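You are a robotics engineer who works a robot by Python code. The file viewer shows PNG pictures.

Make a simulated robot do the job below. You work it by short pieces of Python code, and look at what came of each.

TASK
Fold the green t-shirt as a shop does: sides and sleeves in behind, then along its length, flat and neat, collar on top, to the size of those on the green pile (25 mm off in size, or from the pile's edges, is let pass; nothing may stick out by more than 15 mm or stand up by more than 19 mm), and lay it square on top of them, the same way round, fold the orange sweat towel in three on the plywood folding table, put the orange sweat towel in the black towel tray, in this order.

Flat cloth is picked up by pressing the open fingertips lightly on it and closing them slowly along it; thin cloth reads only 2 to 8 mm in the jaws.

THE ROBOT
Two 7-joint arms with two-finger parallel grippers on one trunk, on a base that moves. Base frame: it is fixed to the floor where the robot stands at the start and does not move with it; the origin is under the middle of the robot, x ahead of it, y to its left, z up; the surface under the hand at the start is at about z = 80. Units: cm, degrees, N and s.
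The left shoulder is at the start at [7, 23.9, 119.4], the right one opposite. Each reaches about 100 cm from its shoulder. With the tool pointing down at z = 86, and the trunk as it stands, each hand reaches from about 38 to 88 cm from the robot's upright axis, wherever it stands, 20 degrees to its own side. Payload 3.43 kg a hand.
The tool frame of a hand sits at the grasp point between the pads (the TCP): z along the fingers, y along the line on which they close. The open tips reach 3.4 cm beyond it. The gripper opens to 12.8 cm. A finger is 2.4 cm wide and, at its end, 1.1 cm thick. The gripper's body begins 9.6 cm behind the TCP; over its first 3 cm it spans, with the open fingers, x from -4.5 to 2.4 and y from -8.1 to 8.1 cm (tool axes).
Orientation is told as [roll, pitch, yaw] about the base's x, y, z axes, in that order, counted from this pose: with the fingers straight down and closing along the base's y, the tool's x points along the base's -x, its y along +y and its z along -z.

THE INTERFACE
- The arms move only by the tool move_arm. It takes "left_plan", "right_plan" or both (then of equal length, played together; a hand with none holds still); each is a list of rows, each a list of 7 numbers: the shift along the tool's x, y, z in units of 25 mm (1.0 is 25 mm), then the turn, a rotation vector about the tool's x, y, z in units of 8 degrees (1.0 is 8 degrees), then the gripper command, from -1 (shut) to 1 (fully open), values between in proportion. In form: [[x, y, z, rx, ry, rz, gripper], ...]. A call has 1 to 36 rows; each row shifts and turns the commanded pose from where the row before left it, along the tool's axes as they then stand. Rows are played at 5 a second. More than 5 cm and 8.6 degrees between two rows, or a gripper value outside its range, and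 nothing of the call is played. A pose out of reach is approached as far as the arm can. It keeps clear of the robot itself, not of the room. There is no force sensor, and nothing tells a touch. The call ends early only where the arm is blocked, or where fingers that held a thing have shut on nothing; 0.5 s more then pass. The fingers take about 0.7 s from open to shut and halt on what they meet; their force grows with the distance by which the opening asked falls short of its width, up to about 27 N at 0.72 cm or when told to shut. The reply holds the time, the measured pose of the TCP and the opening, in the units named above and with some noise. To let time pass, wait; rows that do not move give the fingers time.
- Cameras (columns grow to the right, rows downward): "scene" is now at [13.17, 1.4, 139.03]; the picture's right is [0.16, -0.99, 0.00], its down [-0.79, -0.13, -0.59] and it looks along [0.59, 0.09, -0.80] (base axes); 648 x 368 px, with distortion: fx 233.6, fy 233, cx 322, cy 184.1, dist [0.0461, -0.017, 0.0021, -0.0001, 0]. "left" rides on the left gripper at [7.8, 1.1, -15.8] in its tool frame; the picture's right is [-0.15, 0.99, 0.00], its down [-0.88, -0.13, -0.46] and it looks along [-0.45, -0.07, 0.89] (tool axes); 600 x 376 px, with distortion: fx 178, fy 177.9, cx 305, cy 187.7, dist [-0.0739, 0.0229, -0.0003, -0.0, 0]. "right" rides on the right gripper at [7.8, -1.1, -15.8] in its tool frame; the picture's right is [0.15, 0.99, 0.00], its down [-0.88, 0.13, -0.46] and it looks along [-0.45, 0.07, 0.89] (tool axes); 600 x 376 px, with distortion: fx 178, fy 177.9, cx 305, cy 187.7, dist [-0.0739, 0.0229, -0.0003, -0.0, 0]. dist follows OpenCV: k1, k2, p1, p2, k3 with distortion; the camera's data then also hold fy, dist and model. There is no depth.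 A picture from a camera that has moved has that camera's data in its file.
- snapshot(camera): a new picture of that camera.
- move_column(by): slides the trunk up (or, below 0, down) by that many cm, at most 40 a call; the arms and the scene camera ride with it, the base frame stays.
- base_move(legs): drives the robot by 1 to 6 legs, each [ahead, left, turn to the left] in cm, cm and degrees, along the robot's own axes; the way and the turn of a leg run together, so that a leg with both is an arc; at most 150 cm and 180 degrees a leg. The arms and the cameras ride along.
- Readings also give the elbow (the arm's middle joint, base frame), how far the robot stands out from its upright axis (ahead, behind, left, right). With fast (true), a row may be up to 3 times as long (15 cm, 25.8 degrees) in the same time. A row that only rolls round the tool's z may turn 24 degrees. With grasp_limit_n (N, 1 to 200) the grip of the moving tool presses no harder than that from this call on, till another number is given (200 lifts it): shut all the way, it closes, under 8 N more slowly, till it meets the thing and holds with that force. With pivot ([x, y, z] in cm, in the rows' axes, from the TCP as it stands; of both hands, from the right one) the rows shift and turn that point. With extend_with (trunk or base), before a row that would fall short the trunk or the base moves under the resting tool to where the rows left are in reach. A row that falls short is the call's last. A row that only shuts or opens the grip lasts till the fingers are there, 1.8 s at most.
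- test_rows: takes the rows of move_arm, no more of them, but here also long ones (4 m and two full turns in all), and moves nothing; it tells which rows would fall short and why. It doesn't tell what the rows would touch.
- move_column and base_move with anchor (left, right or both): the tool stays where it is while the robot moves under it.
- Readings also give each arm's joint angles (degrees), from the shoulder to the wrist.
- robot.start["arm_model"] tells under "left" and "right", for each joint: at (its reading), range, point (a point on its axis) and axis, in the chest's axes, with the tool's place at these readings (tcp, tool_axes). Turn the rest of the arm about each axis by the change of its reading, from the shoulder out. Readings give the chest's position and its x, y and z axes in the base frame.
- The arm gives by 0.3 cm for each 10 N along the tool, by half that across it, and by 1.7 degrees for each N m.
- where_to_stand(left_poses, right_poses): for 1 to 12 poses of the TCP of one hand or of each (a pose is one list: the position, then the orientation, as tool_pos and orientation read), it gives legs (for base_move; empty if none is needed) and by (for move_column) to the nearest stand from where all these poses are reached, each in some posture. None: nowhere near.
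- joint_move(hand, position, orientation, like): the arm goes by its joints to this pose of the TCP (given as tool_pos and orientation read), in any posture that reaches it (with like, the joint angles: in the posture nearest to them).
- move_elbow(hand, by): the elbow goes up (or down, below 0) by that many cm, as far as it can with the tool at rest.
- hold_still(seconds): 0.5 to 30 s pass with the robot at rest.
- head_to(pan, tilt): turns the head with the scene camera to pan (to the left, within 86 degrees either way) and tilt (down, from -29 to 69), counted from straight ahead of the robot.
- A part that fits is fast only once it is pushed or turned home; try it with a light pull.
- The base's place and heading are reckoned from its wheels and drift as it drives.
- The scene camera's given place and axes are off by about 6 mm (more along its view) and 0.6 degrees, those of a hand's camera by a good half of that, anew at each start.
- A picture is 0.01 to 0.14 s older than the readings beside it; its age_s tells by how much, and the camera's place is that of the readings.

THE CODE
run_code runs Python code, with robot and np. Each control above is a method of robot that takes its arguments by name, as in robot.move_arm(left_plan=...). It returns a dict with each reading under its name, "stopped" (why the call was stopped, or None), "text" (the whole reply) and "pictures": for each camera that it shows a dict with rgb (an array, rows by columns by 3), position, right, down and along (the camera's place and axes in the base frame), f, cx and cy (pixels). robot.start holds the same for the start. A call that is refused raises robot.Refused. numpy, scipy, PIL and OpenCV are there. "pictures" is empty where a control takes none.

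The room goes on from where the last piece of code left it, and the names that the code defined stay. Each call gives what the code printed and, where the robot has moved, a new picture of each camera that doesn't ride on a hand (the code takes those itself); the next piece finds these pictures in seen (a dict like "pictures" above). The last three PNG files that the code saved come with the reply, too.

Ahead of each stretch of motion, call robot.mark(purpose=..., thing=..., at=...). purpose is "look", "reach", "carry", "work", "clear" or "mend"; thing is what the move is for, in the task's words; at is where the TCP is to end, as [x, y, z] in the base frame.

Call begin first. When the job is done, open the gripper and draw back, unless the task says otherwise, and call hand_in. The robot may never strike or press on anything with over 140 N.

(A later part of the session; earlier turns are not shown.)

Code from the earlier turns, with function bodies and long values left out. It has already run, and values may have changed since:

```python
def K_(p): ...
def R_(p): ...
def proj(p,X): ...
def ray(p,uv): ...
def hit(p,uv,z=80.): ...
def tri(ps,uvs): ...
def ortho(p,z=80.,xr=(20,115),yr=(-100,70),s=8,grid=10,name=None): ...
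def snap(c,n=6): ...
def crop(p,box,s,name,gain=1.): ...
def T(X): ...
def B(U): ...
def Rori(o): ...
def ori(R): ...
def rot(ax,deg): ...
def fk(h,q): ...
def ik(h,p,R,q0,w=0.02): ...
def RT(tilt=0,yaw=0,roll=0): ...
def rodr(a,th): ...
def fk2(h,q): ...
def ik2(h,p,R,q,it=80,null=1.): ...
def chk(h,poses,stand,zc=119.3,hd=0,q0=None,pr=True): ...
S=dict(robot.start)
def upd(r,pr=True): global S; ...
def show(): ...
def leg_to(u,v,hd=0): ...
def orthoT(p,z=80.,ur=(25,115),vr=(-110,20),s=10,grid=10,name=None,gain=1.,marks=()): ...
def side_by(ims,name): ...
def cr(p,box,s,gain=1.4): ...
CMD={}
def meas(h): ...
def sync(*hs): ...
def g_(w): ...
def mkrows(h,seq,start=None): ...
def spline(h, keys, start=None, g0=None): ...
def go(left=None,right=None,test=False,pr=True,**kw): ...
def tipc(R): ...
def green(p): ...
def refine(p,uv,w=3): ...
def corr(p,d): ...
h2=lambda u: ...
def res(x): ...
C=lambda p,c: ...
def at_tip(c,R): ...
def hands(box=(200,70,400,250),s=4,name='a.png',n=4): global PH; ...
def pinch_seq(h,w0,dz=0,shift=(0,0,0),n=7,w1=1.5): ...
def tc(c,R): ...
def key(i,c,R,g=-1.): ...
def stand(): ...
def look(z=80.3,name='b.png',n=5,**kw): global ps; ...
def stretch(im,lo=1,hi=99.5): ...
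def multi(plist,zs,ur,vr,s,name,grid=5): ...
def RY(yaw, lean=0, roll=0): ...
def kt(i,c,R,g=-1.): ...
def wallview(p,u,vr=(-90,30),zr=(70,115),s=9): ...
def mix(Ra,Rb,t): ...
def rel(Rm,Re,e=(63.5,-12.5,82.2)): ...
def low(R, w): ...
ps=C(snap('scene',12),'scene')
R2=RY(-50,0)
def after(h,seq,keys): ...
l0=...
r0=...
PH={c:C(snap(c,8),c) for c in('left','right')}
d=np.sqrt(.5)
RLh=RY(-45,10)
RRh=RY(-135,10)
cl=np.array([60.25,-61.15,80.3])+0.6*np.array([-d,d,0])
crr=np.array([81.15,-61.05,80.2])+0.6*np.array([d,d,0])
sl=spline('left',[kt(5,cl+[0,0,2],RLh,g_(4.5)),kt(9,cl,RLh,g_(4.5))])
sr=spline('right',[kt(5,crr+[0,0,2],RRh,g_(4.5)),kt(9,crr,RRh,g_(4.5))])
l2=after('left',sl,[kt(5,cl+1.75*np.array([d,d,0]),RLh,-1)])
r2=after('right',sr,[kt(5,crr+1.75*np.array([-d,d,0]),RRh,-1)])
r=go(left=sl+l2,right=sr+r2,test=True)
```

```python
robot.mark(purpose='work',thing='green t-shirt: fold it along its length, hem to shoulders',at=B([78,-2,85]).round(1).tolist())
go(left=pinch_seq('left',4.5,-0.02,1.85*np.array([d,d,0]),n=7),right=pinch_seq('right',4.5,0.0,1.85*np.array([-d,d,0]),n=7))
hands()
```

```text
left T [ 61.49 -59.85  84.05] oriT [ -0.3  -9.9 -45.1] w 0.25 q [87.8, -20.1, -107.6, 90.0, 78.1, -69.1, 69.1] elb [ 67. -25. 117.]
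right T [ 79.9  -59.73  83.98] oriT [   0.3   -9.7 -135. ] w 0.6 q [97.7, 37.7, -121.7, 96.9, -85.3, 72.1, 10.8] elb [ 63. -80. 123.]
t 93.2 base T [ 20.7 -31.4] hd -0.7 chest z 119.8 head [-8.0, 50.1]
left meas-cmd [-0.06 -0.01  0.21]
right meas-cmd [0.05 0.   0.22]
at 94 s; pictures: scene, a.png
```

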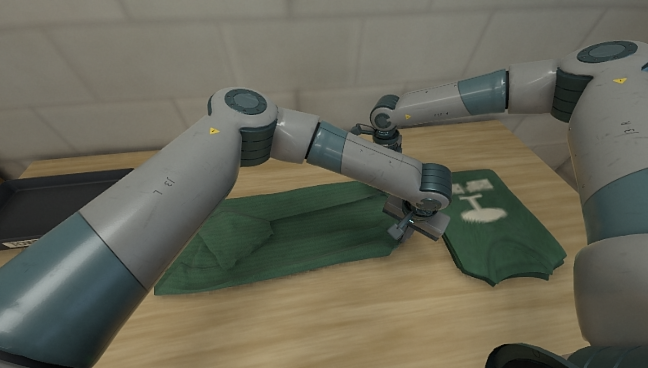

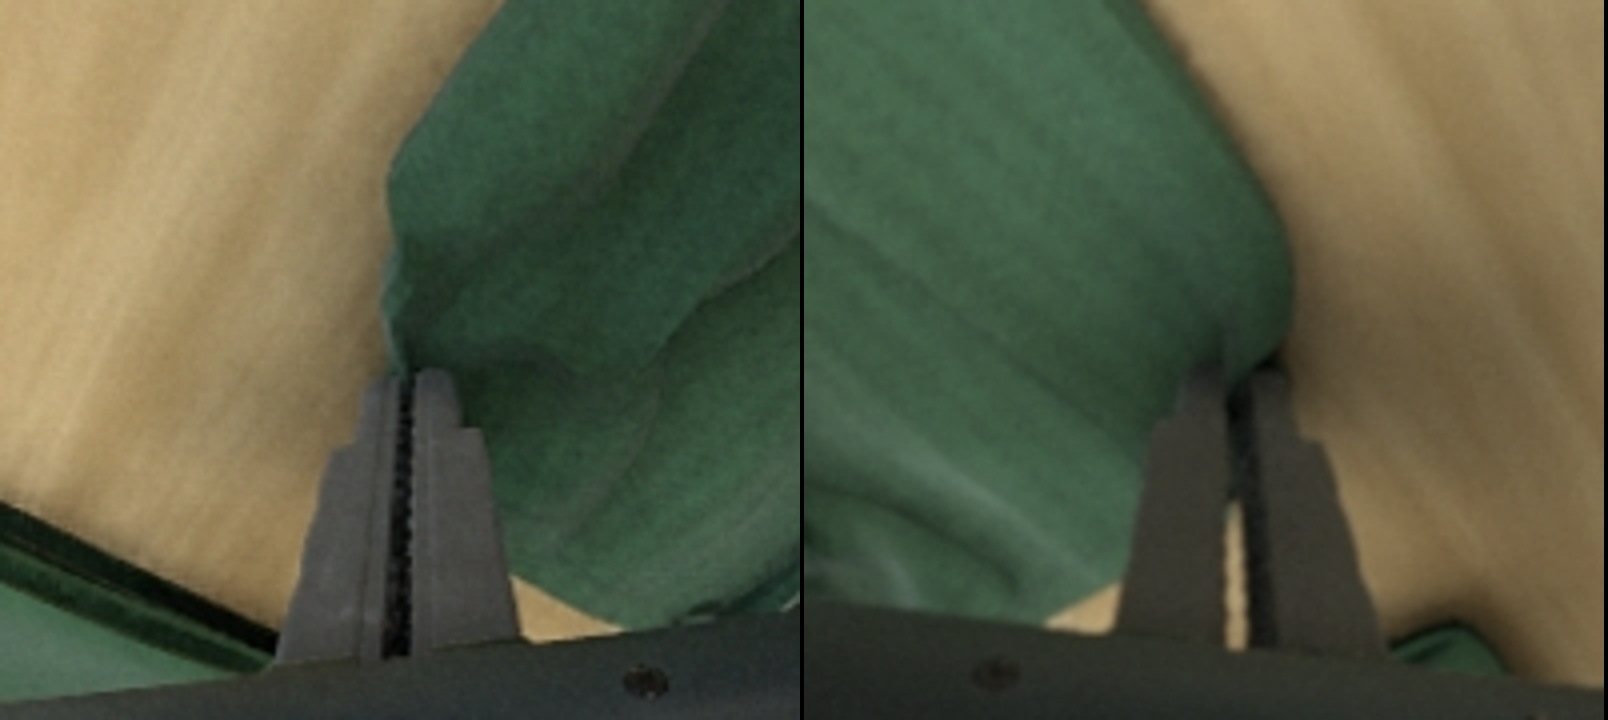

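```python
show()
for h in CMD: print(h,(CMD[h][0]+3.4*CMD[h][1][:,2]).round(2))
sl=spline('left',[key(3,(61.0,-59.3,83),RY(-43,10)),key(8,(60.6,-54.5,89),RY(-31,11))])
sr=spline('right',[key(3,(79.9,-59.2,83),RY(-137,10)),key(8,(79.8,-54.5,89),RY(-149,11))])
r=go(left=sl,right=sr,test=True)
if 'every row' in r['text']:
    go(left=sl,right=sr); hands(box=(150,20,450,260),s=2.6)
    crop(snap('scene'),(330,140,500,280),6,'b.png',1.4)
```

```text
left T [ 61.49 -59.85  84.05] oriT [ -0.3  -9.9 -45.1] w 0.25 q [87.8, -20.1, -107.6, 90.0, 78.1, -69.1, 69.1] elb [ 67. -25. 117.]
right T [ 79.9  -59.73  83.98] oriT [   0.3   -9.7 -135. ] w 0.6 q [97.7, 37.7, -121.7, 96.9, -85.3, 72.1, 10.8] elb [ 63. -80. 123.]
t 93.2 base T [ 20.7 -31.4] hd -0.7 chest z 119.8 head [-8.0, 50.1]
left [ 61.97 -60.25  80.49]
right [ 79.43 -60.15  80.41]
left_plan 8 max step 1.9 cm 3.2 deg
right_plan 8 max step 1.9 cm 3.2 deg
every row is in reach
left T [ 60.09 -54.13  92.37] oriT [  0.1 -10.7 -31. ] w 0.25 q [96.3, -14.0, -101.1, 104.8, 81.6, -76.1, 89.9] elb [ 68. -21. 124.]
right T [ 80.28 -54.05  92.39] oriT [-1.00e-01 -1.08e+01 -1.49e+02] w 0.38 q [104.2, 33.2, -118.0, 96.4, -74.9, 78.6, 25.7] elb [ 64. -77. 127.]
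t 96.6 base T [ 20.7 -31.4] hd -0.7 chest z 119.72 head [-8.0, 50.1]
left meas-cmd [0.05 0.04 0.03]
right meas-cmd [-0.07  0.12  0.05]
at 97 s; pictures: scene, a.png, b.png
```

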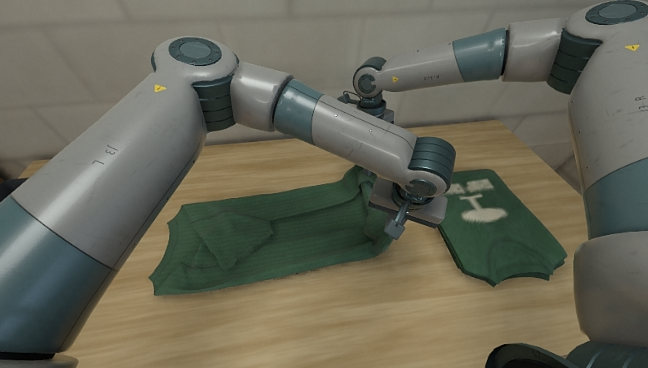

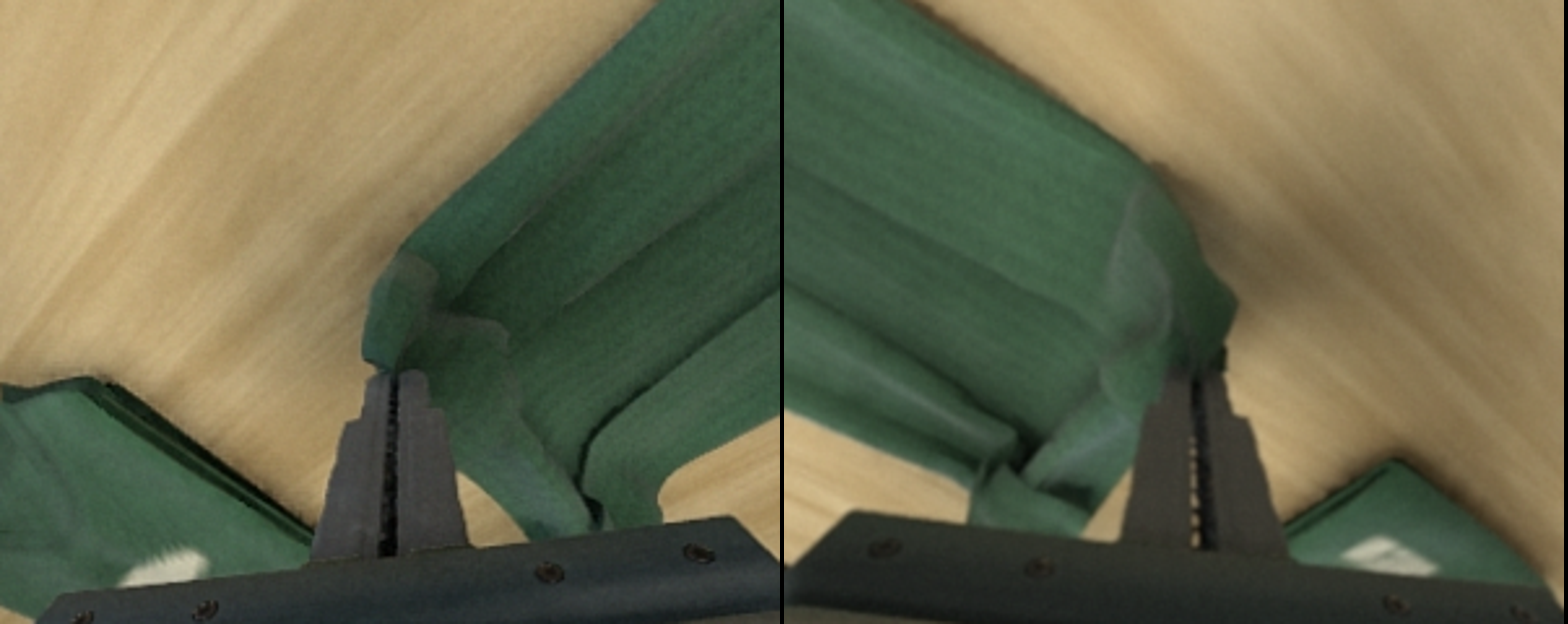

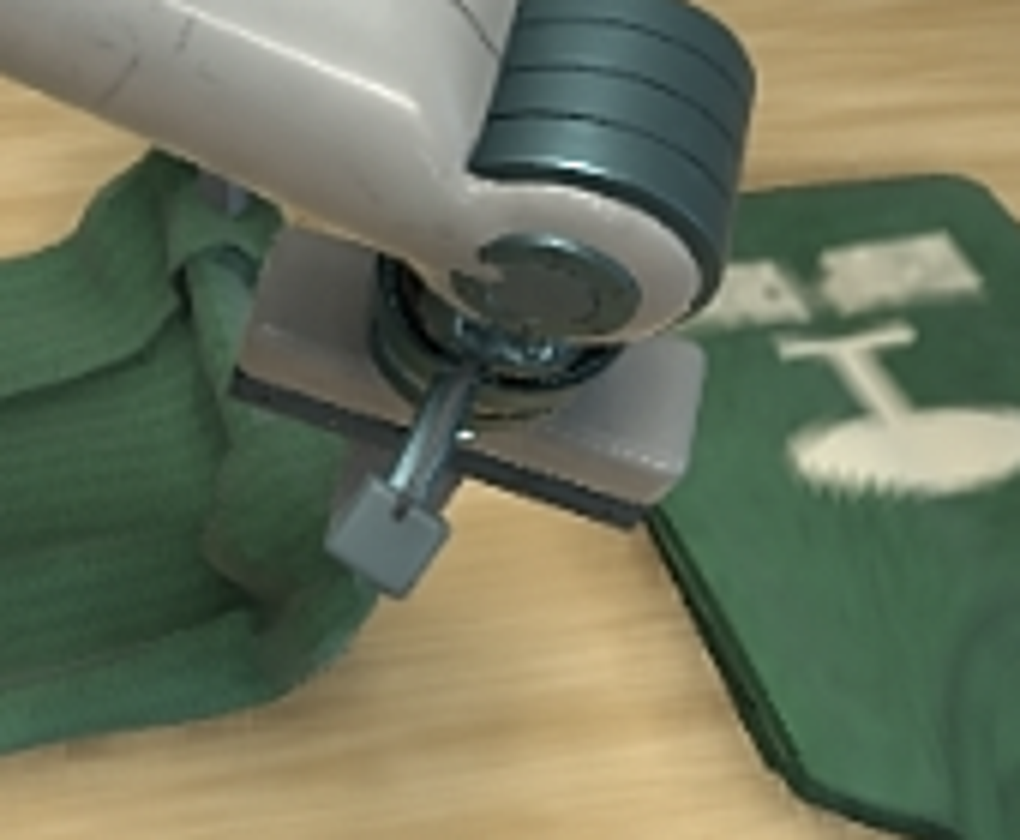

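```python
sl=spline('left',[key(7,(60.3,-44,98),RY(-12,11)),key(14,(60,-31,105),RY(0,11))])
sr=spline('right',[key(7,(79.6,-44,98),RY(-168,11)),key(14,(79.3,-31,105),RY(-180,11))])
r=go(left=sl,right=sr,test=True)
for st_ in[(17,0),(17,5),(20,3)]:
    print(st_)
    chk('left',[sl[-1][:2],(tc((59.3,-2,82.5),RY(45,10,0)),RY(45,10,0))],st_,q0=S['left_joint angles'])
    chk('right',[sr[-1][:2],(tc((78.5,-2,82.5),RY(-225,10,0)),RY(-225,10,0))],st_,q0=S['right_joint angles'])
if 'every row' in r['text']:
    go(left=sl,right=sr); hands(box=(100,0,500,260),s=2)
    crop(snap('scene'),(130,100,430,310),4,'b.png',1.4)
```

```text
left_plan 14 max step 2.6 cm 3.3 deg
right_plan 14 max step 2.6 cm 3.3 deg
every row is in reach
(17, 0)
   l [59.0, -31.0, 108.0] err 3.7 margin 1 [114, -22, -93, 77, 104, -84, 101] elbow [59.0, 5.0, 135.0]
   l [59.0, -2.0, 86.0] err 0.0 margin 12 [86, 7, -104, 120, 76, -89, 159] elbow [66.0, 26.0, 116.0]
   r [80.0, -31.0, 108.0] err 0.0 margin 20 [115, 39, -114, 82, -63, 94, 37] elbow [56.0, -49.0, 133.0]
   r [79.0, -2.0, 86.0] err 0.0 margin 40 [88, 17, -103, 83, -80, 73, 108] elbow [65.0, -34.0, 117.0]
(17, 5)
   l [59.0, -31.0, 108.0] err 12.0 margin 1 [113, -22, -92, 67, 103, -87, 98] elbow [59.0, 10.0, 134.0]
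   l [59.0, -2.0, 86.0] err 0.0 margin 12 [86, 1, -103, 113, 78, -89, 159] elbow [66.0, 26.0, 116.0]
   r [80.0, -31.0, 108.0] err 0.0 margin 19 [115, 43, -115, 80, -65, 96, 32] elbow [54.0, -46.0, 132.0]
   r [79.0, -2.0, 86.0] err 0.0 margin 41 [88, 23, -103, 86, -81, 73, 105] elbow [64.0, -33.0, 117.0]
(20, 3)
   l [59.0, -31.0, 108.0] err 9.0 margin 1 [115, -22, -92, 75, 104, -85, 103] elbow [61.0, 8.0, 136.0]
   l [59.0, -2.0, 86.0] err 0.0 margin 8 [84, 2, -102, 120, 76, -92, 164] elbow [69.0, 25.0, 114.0]
   r [80.0, -31.0, 108.0] err 0.0 margin 20 [117, 45, -115, 88, -64, 95, 38] elbow [56.0, -49.0, 133.0]
   r [79.0, -2.0, 86.0] err 0.0 margin 42 [88, 23, -104, 92, -82, 72, 112] elbow [67.0, -35.0, 117.0]
left T [ 59.37 -30.94 108.38] oriT [  0.2 -10.9   0.1] w 0.23 q [111.9, 14.9, -87.8, 133.2, 101.2, -86.8, 118.7] elb [ 67.   0. 136.]
right T [ 79.87 -30.96 108.4 ] oriT [-1.000e-01 -1.080e+01 -1.799e+02] w 0.38 q [113.8, 10.0, -108.5, 81.7, -54.9, 84.9, 64.0] elb [ 67. -60. 136.]
t 100.8 base T [ 20.7 -31.4] hd -0.7 chest z 119.76 head [-8.0, 50.1]
left meas-cmd [0.02 0.06 0.04]
right meas-cmd [-0.08  0.04  0.06]
at 101 s; pictures: scene, a.png, b.png
```

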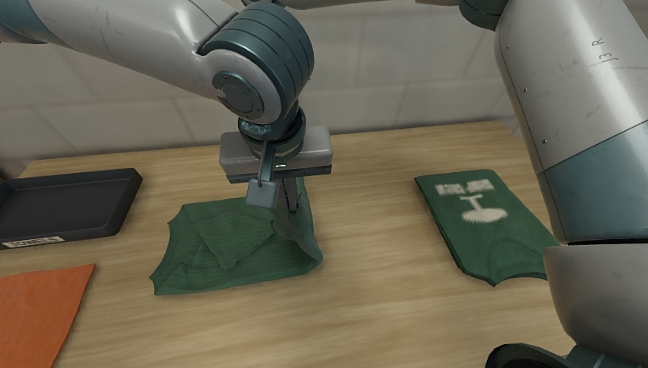

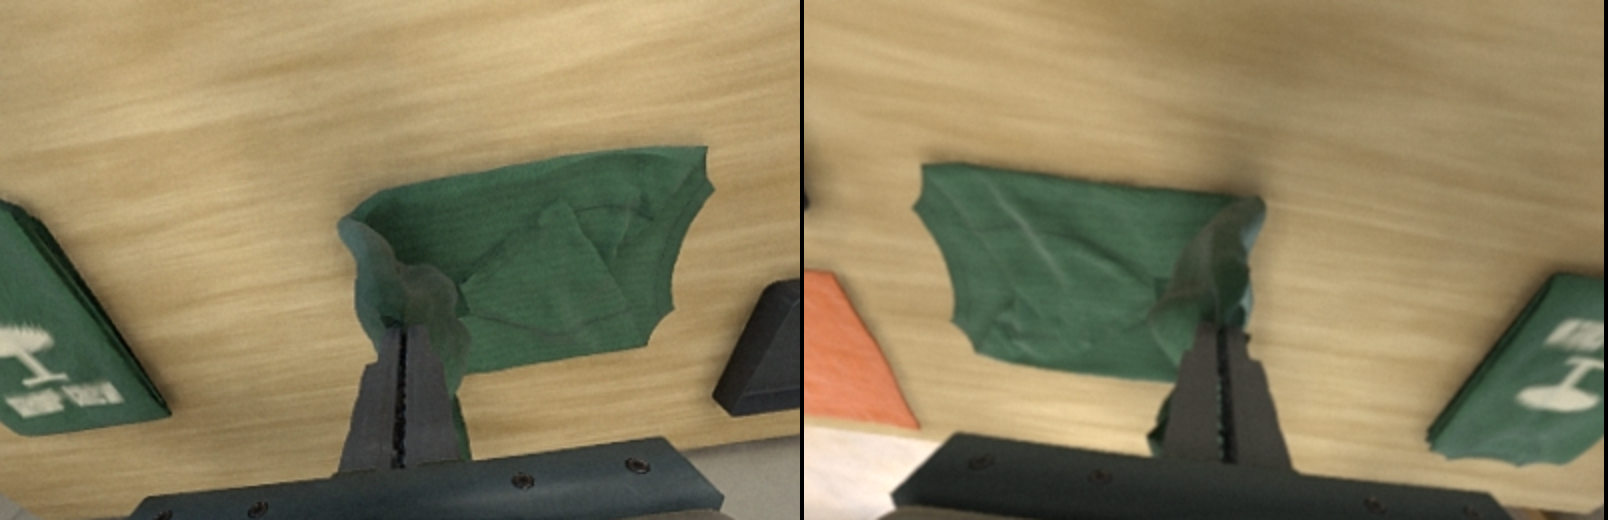

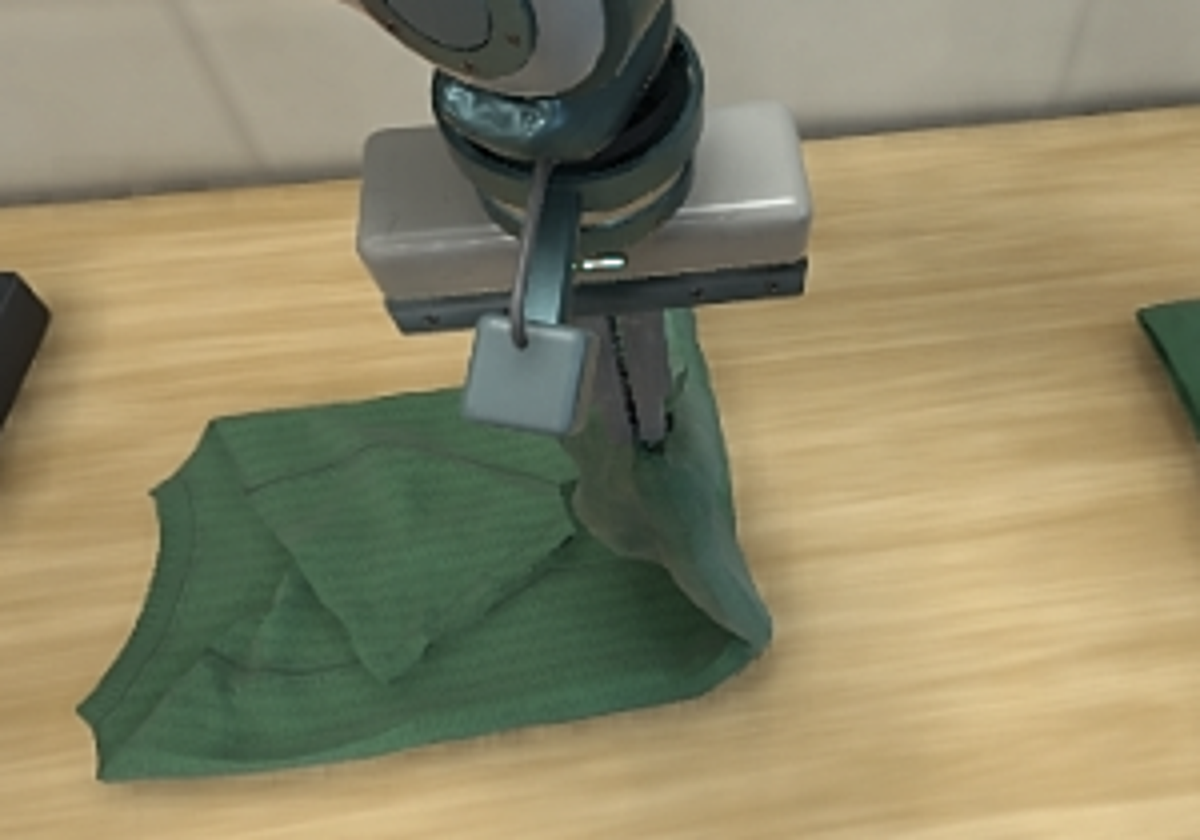

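```python
def RU(a,R): return rot([1,0,0],a)@R
for st_ in[(17,-5),(20,-5),(20,-10)]:
    print(st_)
    chk('left',[CMD['left']]+[(tc(c,R),R) for c,R in[((59.3,-3,82.5),RU(-40,RY(25,10))),((59.3,3,82.5),RU(-40,RY(25,10))),((59.3,0,81),RY(45,8))]],st_,q0=S['left_joint angles'])
    chk('right',[CMD['right']]+[(tc(c,R),R) for c,R in[((78.5,-3,82.5),RU(-40,RY(-205,10))),((78.5,3,82.5),RU(-40,RY(-205,10))),((79,-1,81),RY(-225,8))]],st_,q0=S['right_joint angles'])
```

```text
(17, -5)
   l [59.0, -31.0, 108.0] err 0.0 margin 4 [116, -18, -94, 88, 105, -82, 104] elbow [59.0, 2.0, 137.0]
   l [59.0, -1.0, 85.0] err 0.0 margin 7 [65, 44, -91, 136, 52, -55, 124] elbow [53.0, 46.0, 105.0]
   l [59.0, 5.0, 85.0] err 0.0 margin 6 [60, 54, -85, 137, 58, -53, 113] elbow [48.0, 52.0, 106.0]
   l [59.0, -0.0, 84.0] err 0.0 margin 17 [83, 19, -103, 126, 72, -89, 155] elbow [65.0, 30.0, 113.0]
   r [80.0, -31.0, 108.0] err 0.0 margin 22 [114, 35, -113, 82, -62, 93, 42] elbow [57.0, -51.0, 133.0]
   r [79.0, -1.0, 85.0] err 0.0 margin 4 [85, -18, -116, 41, -84, 106, 86] elbow [63.0, -13.0, 115.0]
   r [79.0, 5.0, 85.0] err 13.4 margin 1 [78, -22, -107, 14, -100, 110, 74] elbow [61.0, -10.0, 110.0]
   r [79.0, -1.0, 84.0] err 0.0 margin 32 [83, 9, -98, 76, -86, 76, 111] elbow [66.0, -33.0, 114.0]
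(20, -5)
   l [59.0, -31.0, 108.0] err 0.0 margin 3 [117, -19, -94, 91, 106, -81, 109] elbow [62.0, 2.0, 137.0]
   l [59.0, -1.0, 85.0] err 0.0 margin 3 [62, 44, -90, 141, 48, -59, 128] elbow [56.0, 46.0, 104.0]
   l [59.0, 5.0, 85.0] err 0.0 margin 2 [56, 55, -83, 142, 54, -56, 116] elbow [50.0, 52.0, 105.0]
   l [59.0, -0.0, 84.0] err 0.0 margin 12 [80, 18, -102, 131, 70, -92, 159] elbow [68.0, 29.0, 112.0]
   r [80.0, -31.0, 108.0] err 0.0 margin 22 [116, 38, -113, 90, -62, 92, 46] elbow [59.0, -53.0, 134.0]
   r [79.0, -1.0, 85.0] err 0.0 margin 7 [88, -16, -118, 53, -80, 104, 94] elbow [67.0, -15.0, 116.0]
   r [79.0, 5.0, 85.0] err 4.5 margin 1 [81, -22, -111, 34, -89, 110, 87] elbow [65.0, -10.0, 113.0]
   r [79.0, -1.0, 84.0] err 0.0 margin 34 [84, 11, -100, 83, -87, 75, 116] elbow [69.0, -34.0, 115.0]
(20, -10)
   l [59.0, -31.0, 108.0] err 0.0 margin 10 [118, -13, -94, 101, 105, -79, 111] elbow [63.0, 1.0, 139.0]
   l [59.0, -1.0, 85.0] err 0.0 margin 2 [64, 53, -93, 142, 51, -52, 122] elbow [52.0, 46.0, 107.0]
   l [59.0, 5.0, 85.0] err 0.0 margin 2 [58, 64, -86, 141, 60, -49, 108] elbow [45.0, 51.0, 108.0]
   l [59.0, -0.0, 84.0] err 0.0 margin 8 [81, 26, -103, 135, 69, -91, 156] elbow [66.0, 30.0, 112.0]
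   r [80.0, -31.0, 108.0] err 0.0 margin 24 [115, 33, -112, 90, -61, 91, 51] elbow [61.0, -55.0, 134.0]
   r [79.0, -1.0, 85.0] err 2.2 margin 1 [83, -22, -113, 38, -86, 108, 89] elbow [65.0, -15.0, 113.0]
   r [79.0, 5.0, 85.0] err 19.2 margin 1 [77, -22, -106, 14, -99, 112, 78] elbow [64.0, -15.0, 110.0]
   r [79.0, -1.0, 84.0] err 0.0 margin 27 [83, 5, -98, 77, -87, 76, 117] elbow [69.0, -34.0, 114.0]
at 101 s; pictures: none, as the robot has not moved
```

```python
upd(robot.base_move(legs=[leg_to(19,-4.5,0)],anchor='both'))
sync()
look(ur=(45,95),vr=(-50,25))
hands(box=(100,0,500,260),s=2)
crop(ps,(230,60,560,310),4,'c.png',1.4)
```

```text
left T [ 59.57 -31.4  108.28] oriT [  0.3 -10.9   0.2] w 0.23 q [110.7, -20.1, -88.4, 89.9, 99.0, -88.3, 109.6] elb [ 62.   2. 134.]
right T [ 80.17 -31.11 108.32] oriT [   0.   -11.  -179.7] w 0.38 q [116.4, 38.7, -114.0, 89.8, -62.0, 91.3, 45.8] elb [ 59. -53. 134.]
t 106.8 base T [18.9 -5.3] hd 0.5 chest z 119.89 head [-8.0, 50.1]
at 109 s; pictures: scene, b.png, a.png, c.png
```

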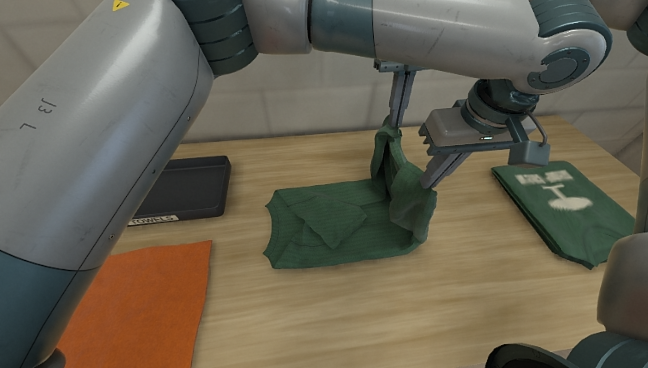

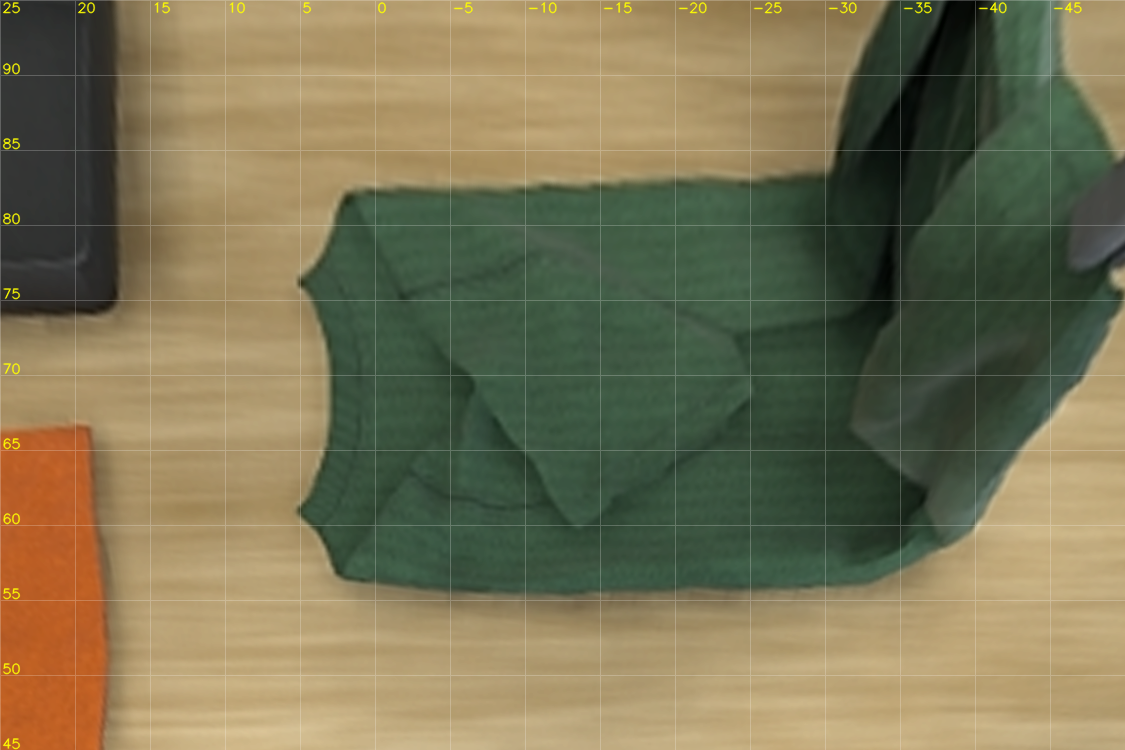

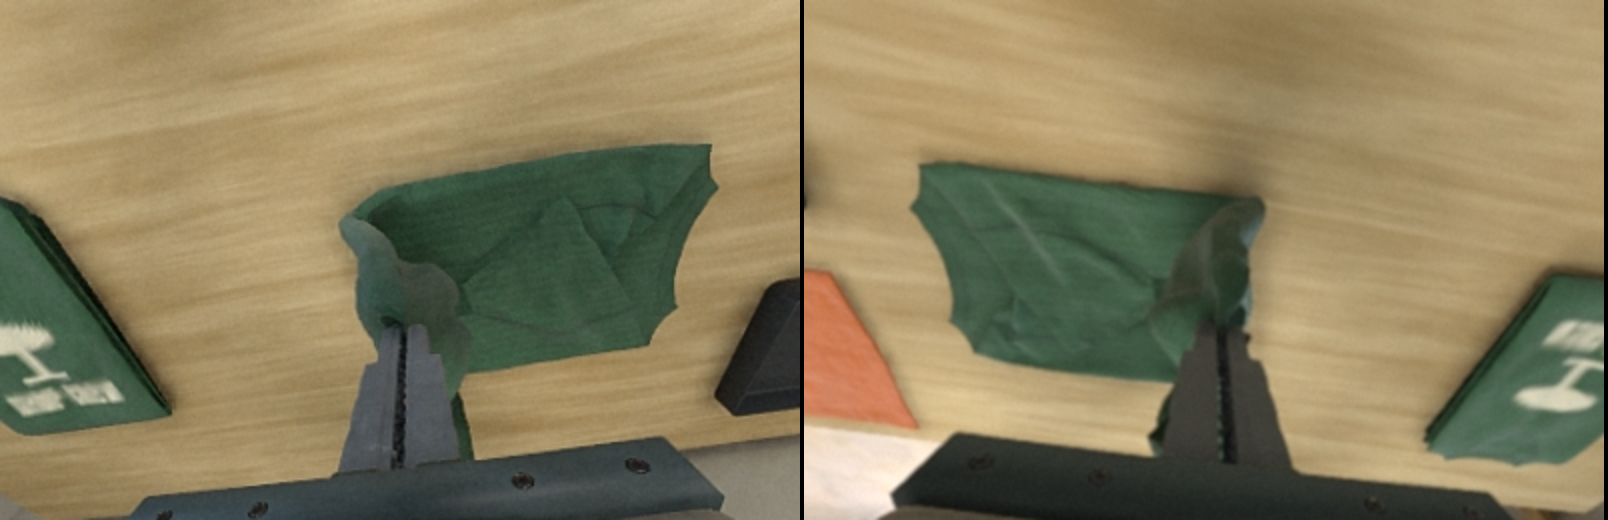

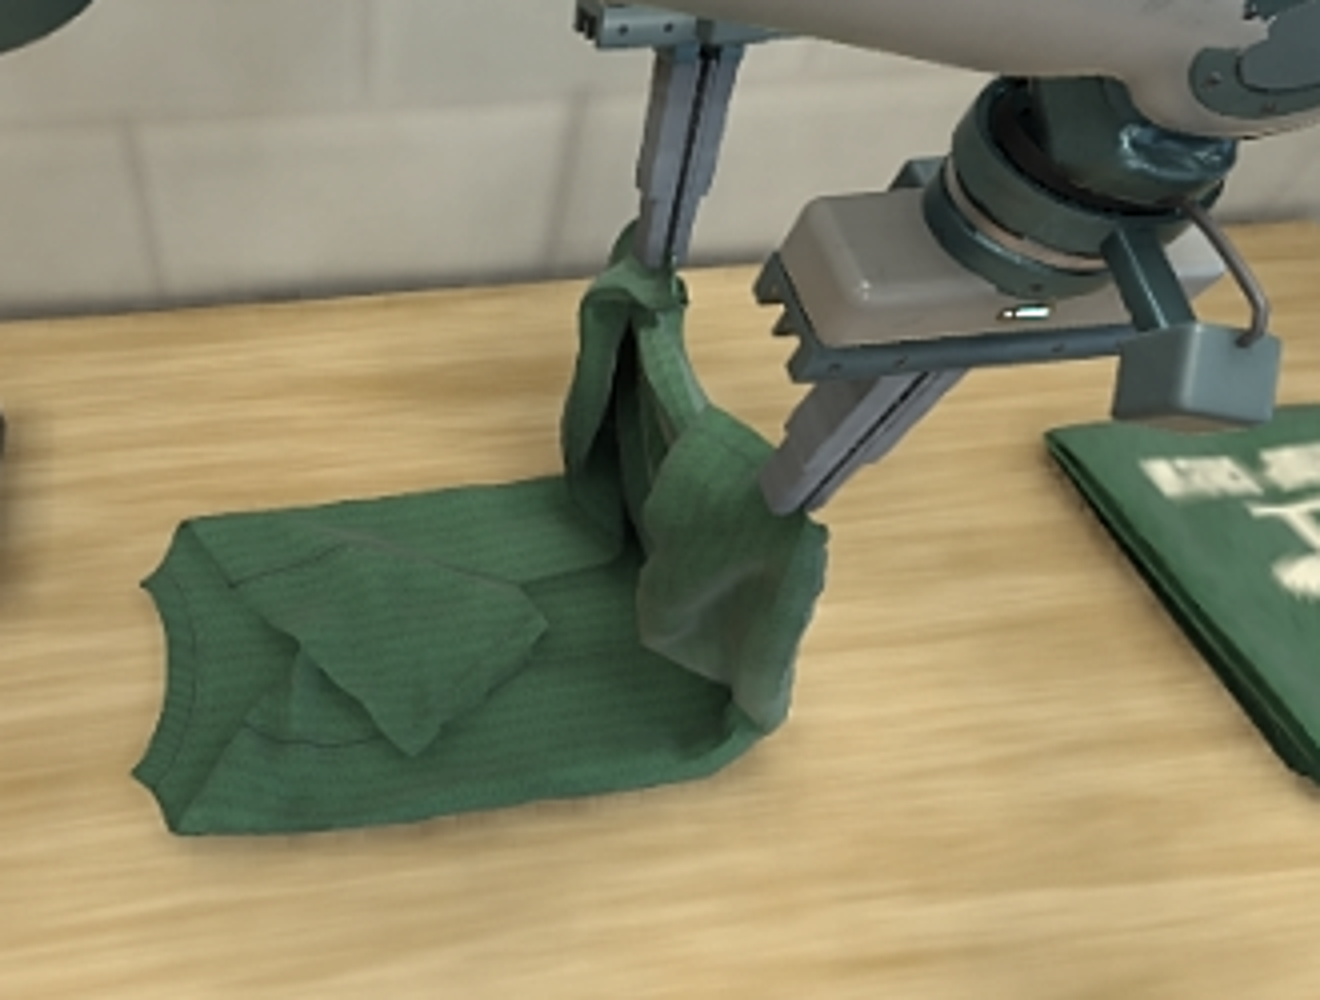

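```python
RLf=RU(-35,RY(25,10)); RRf=RU(-35,RY(-205,10)); print(low(RLf,.3),low(RLf,4),low(RRf,4))
Ra,Rb=CMD['left'][1],CMD['right'][1]
sl=spline('left',[key(5,(59.3,-25.5,102.8),mix(Ra,RLf,.1)),key(13,(58.6,-13,93),mix(Ra,RLf,.52)),key(19,(58.4,-5.5,86.2),mix(Ra,RLf,.9)),key(23,(58.4,-2.8,83.6),RLf)])
sr=spline('right',[key(5,(80,-25.5,102.8),mix(Rb,RRf,.1)),key(13,(79.9,-13,93),mix(Rb,RRf,.52)),key(19,(79.7,-5.5,86.2),mix(Rb,RRf,.9)),key(23,(79.7,-2.8,83.6),RRf)])
r=go(left=sl,right=sr,test=True)
if 'every row' in r['text']:
    go(left=sl,right=sr); look(ur=(45,95),vr=(-45,15),s=18,z=81); hands(box=(50,0,550,280),s=1.6)
    crop(ps,(230,130,470,300),5,'c.png',1.4)
```

```text
0.7655683370717068 1.727266399914223 1.7272663999142237
left_plan 23 max step 2.3 cm 3.1 deg
right_plan 23 max step 2.3 cm 3.1 deg
every row is in reach
left T [57.85 -0.87 86.47] oriT [-31.3   5.6  26.4] w 0.23 q [76.7, 39.0, -103.9, 142.3, 46.6, -58.9, 139.0] elb [ 59.  44. 111.]
right T [80.28 -0.89 86.48] oriT [ 31.4   5.9 153.8] w 0.35 q [93.7, -14.3, -125.0, 55.4, -70.1, 94.7, 92.2] elb [ 67. -15. 121.]
t 114.2 base T [18.9 -5.3] hd 0.5 chest z 119.88 head [-8.0, 50.1]
left meas-cmd [-0.01  0.22 -0.02]
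right meas-cmd [ 0.05  0.19 -0.01]
at 120 s; pictures: scene, b.png, a.png, c.png
```

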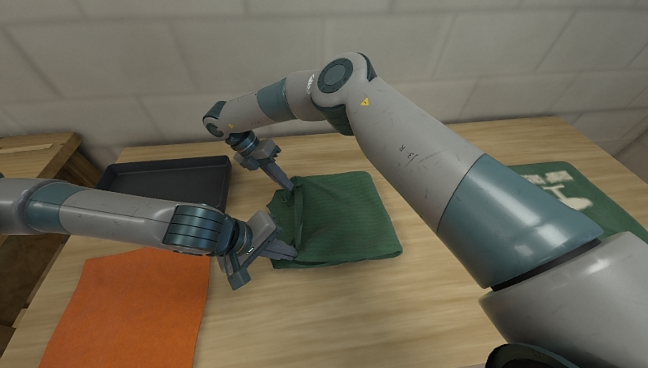

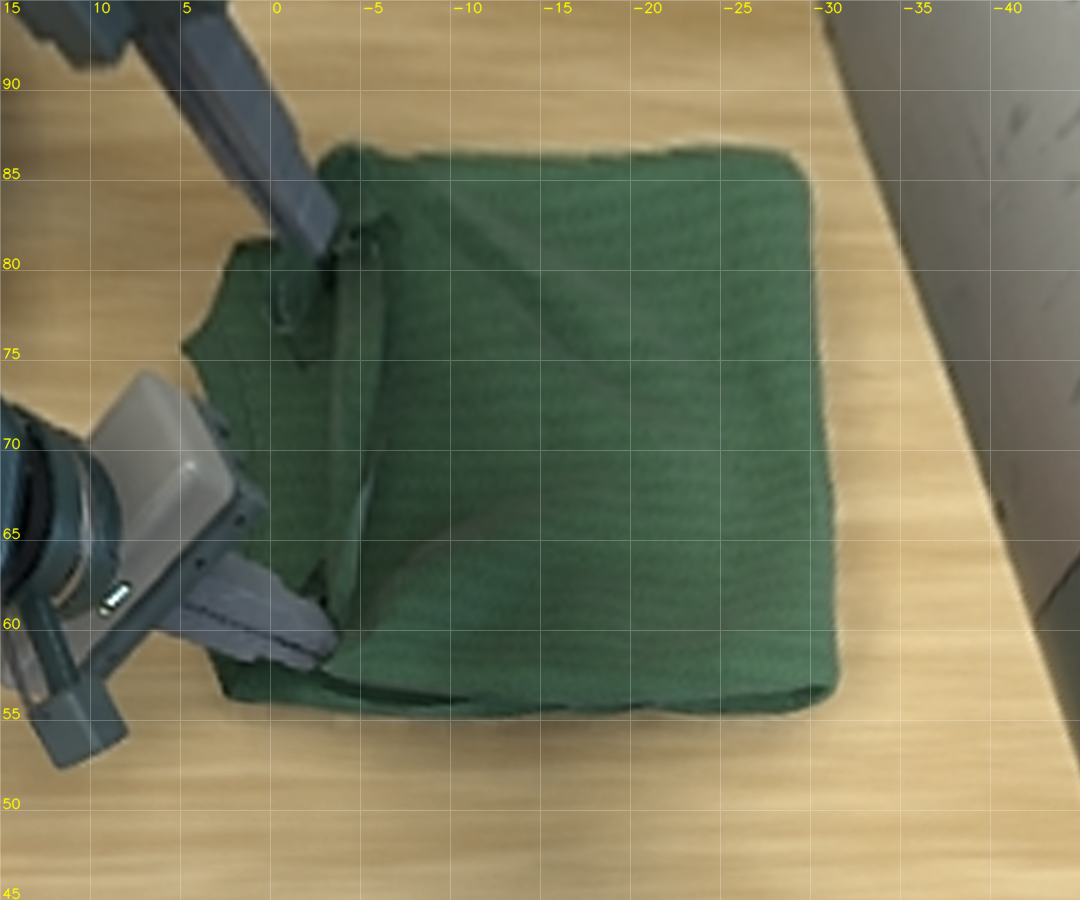

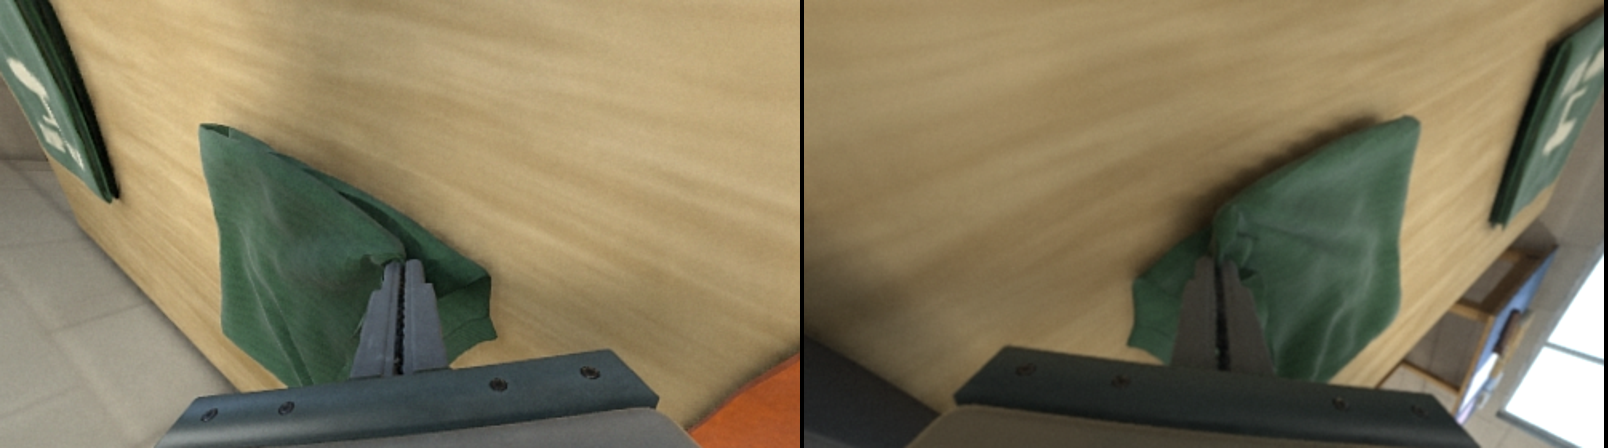

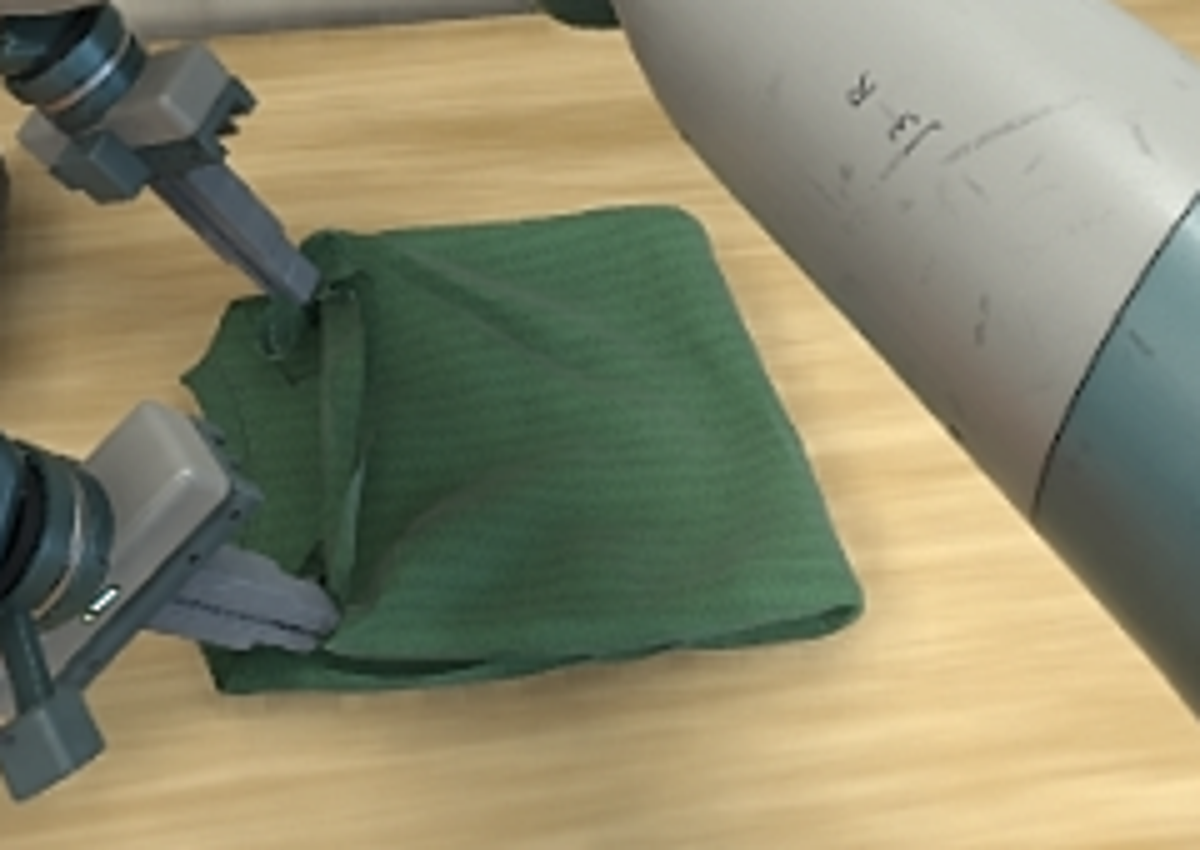

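```python
PH={c:C(snap(c,10),c) for c in('left','right')}; ps=C(snap('scene',10),'scene')
multi([ps,PH['left'],PH['right']],[81,83.5],(50,92),(-36,8),11.5,'a.png')
side_by([stretch(cr(PH['left'],(160,65,370,250),3.8,1.)),stretch(cr(PH['right'],(245,60,450,245),3.8,1.))],'c.png')
print([T(p['position']).round(1) for p in (ps,PH['left'],PH['right'])])
```

```text
[array([ 33.1,  -6. , 140. ]), array([47.8,  4.5, 99.9]), array([89.9,  4.7, 99.8])]
at 136 s; pictures: a.png, c.png
```

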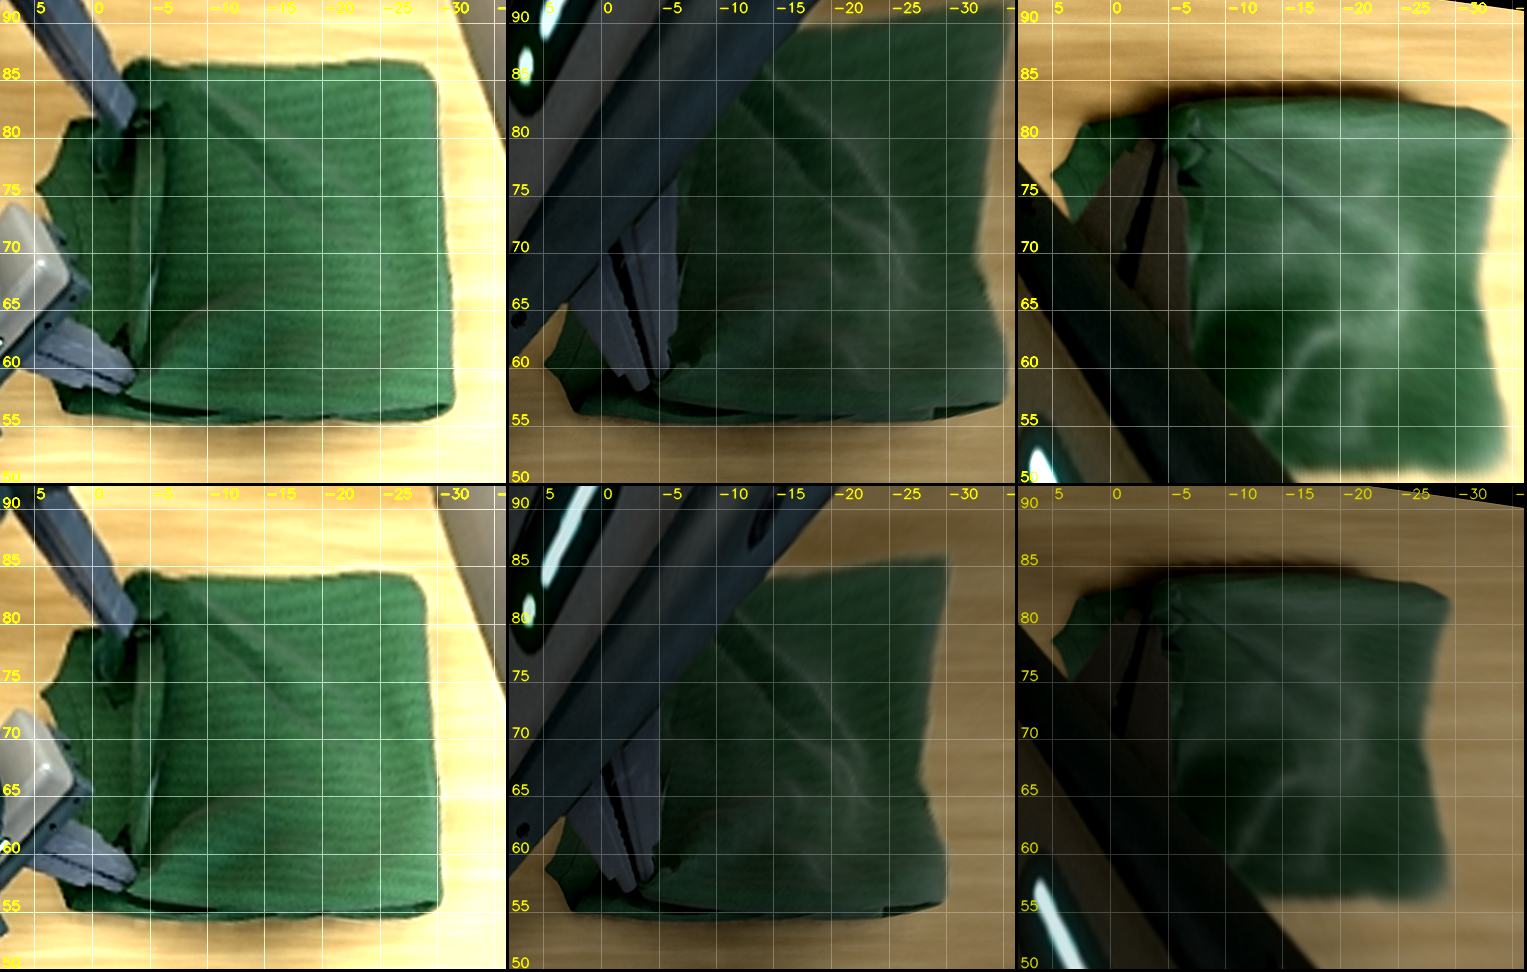

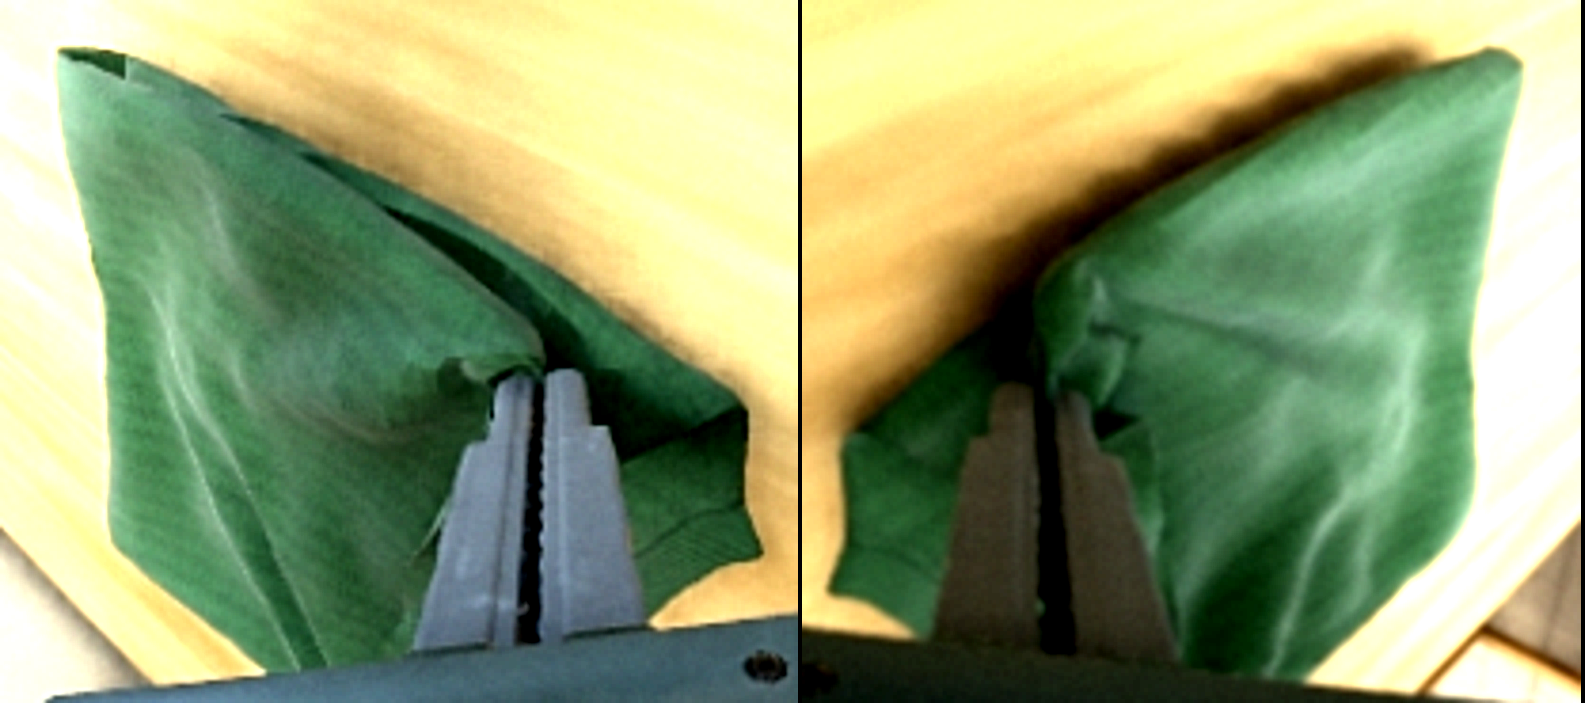

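```python
sl=spline('left',[key(4,(57.6,-2.2,83.4),RLf),key(5,(57.6,-2.2,83.4),RLf,-1)]); sr=spline('right',[key(4,(78.2,-2.2,83.5),RRf),key(5,(78.2,-2.2,83.5),RRf,-1)])
l2=after('left',sl,[key(1,(57.6,-2.2,83.45),RLf,g_(3)),key(3,(57.6,-2.1,83.55),RLf,g_(3.5)),key(8,(57.2,0.8,86.3),RU(-28,RY(25,10)),g_(4)),key(13,(57.5,0.5,90),RU(-8,RY(30,10)),g_(4))])
r2=after('right',sr,[key(1,(78.2,-2.2,83.55),RRf,g_(3)),key(3,(78.2,-2.1,83.65),RRf,g_(3.5)),key(8,(78.6,0.8,86.3),RU(-26,RY(-205,10)),g_(4)),key(13,(79,0.5,90),RU(-8,RY(-210,10)),g_(4))])
r=go(left=sl+l2,right=sr+r2,test=True)
if 'every row' in r['text']:
    robot.mark(purpose='clear',thing='green t-shirt',at=B([79,1,93]).round(1).tolist())
    go(left=sl+l2,right=sr+r2)
    PH={c:C(snap(c,3),c) for c in('left','right')}; ps=C(snap('scene',4),'scene')
    multi([ps,PH['left'],PH['right']],[81,83],(50,92),(-36,8),11.5,'a.png')
    side_by([cr(PH['left'],(130,80,400,280),2.9,1.7),cr(PH['right'],(210,80,480,280),2.9,1.4)],'b.png')
    crop(ps,(230,130,470,300),5,'c.png',1.4)
```

```text
left_plan 18 max step 1.1 cm 5.4 deg
right_plan 18 max step 1.0 cm 4.7 deg
left hand would fall short: row 11, 12, 14 (row 11: joint 4 at its end (1 is at the shoulder); short by 1.1 cm and 2.0 degrees; another posture of the arm reaches the last pose; with extend_with the robot looks for a place from which the rows are in reach)
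at 140 s; pictures: scene
```

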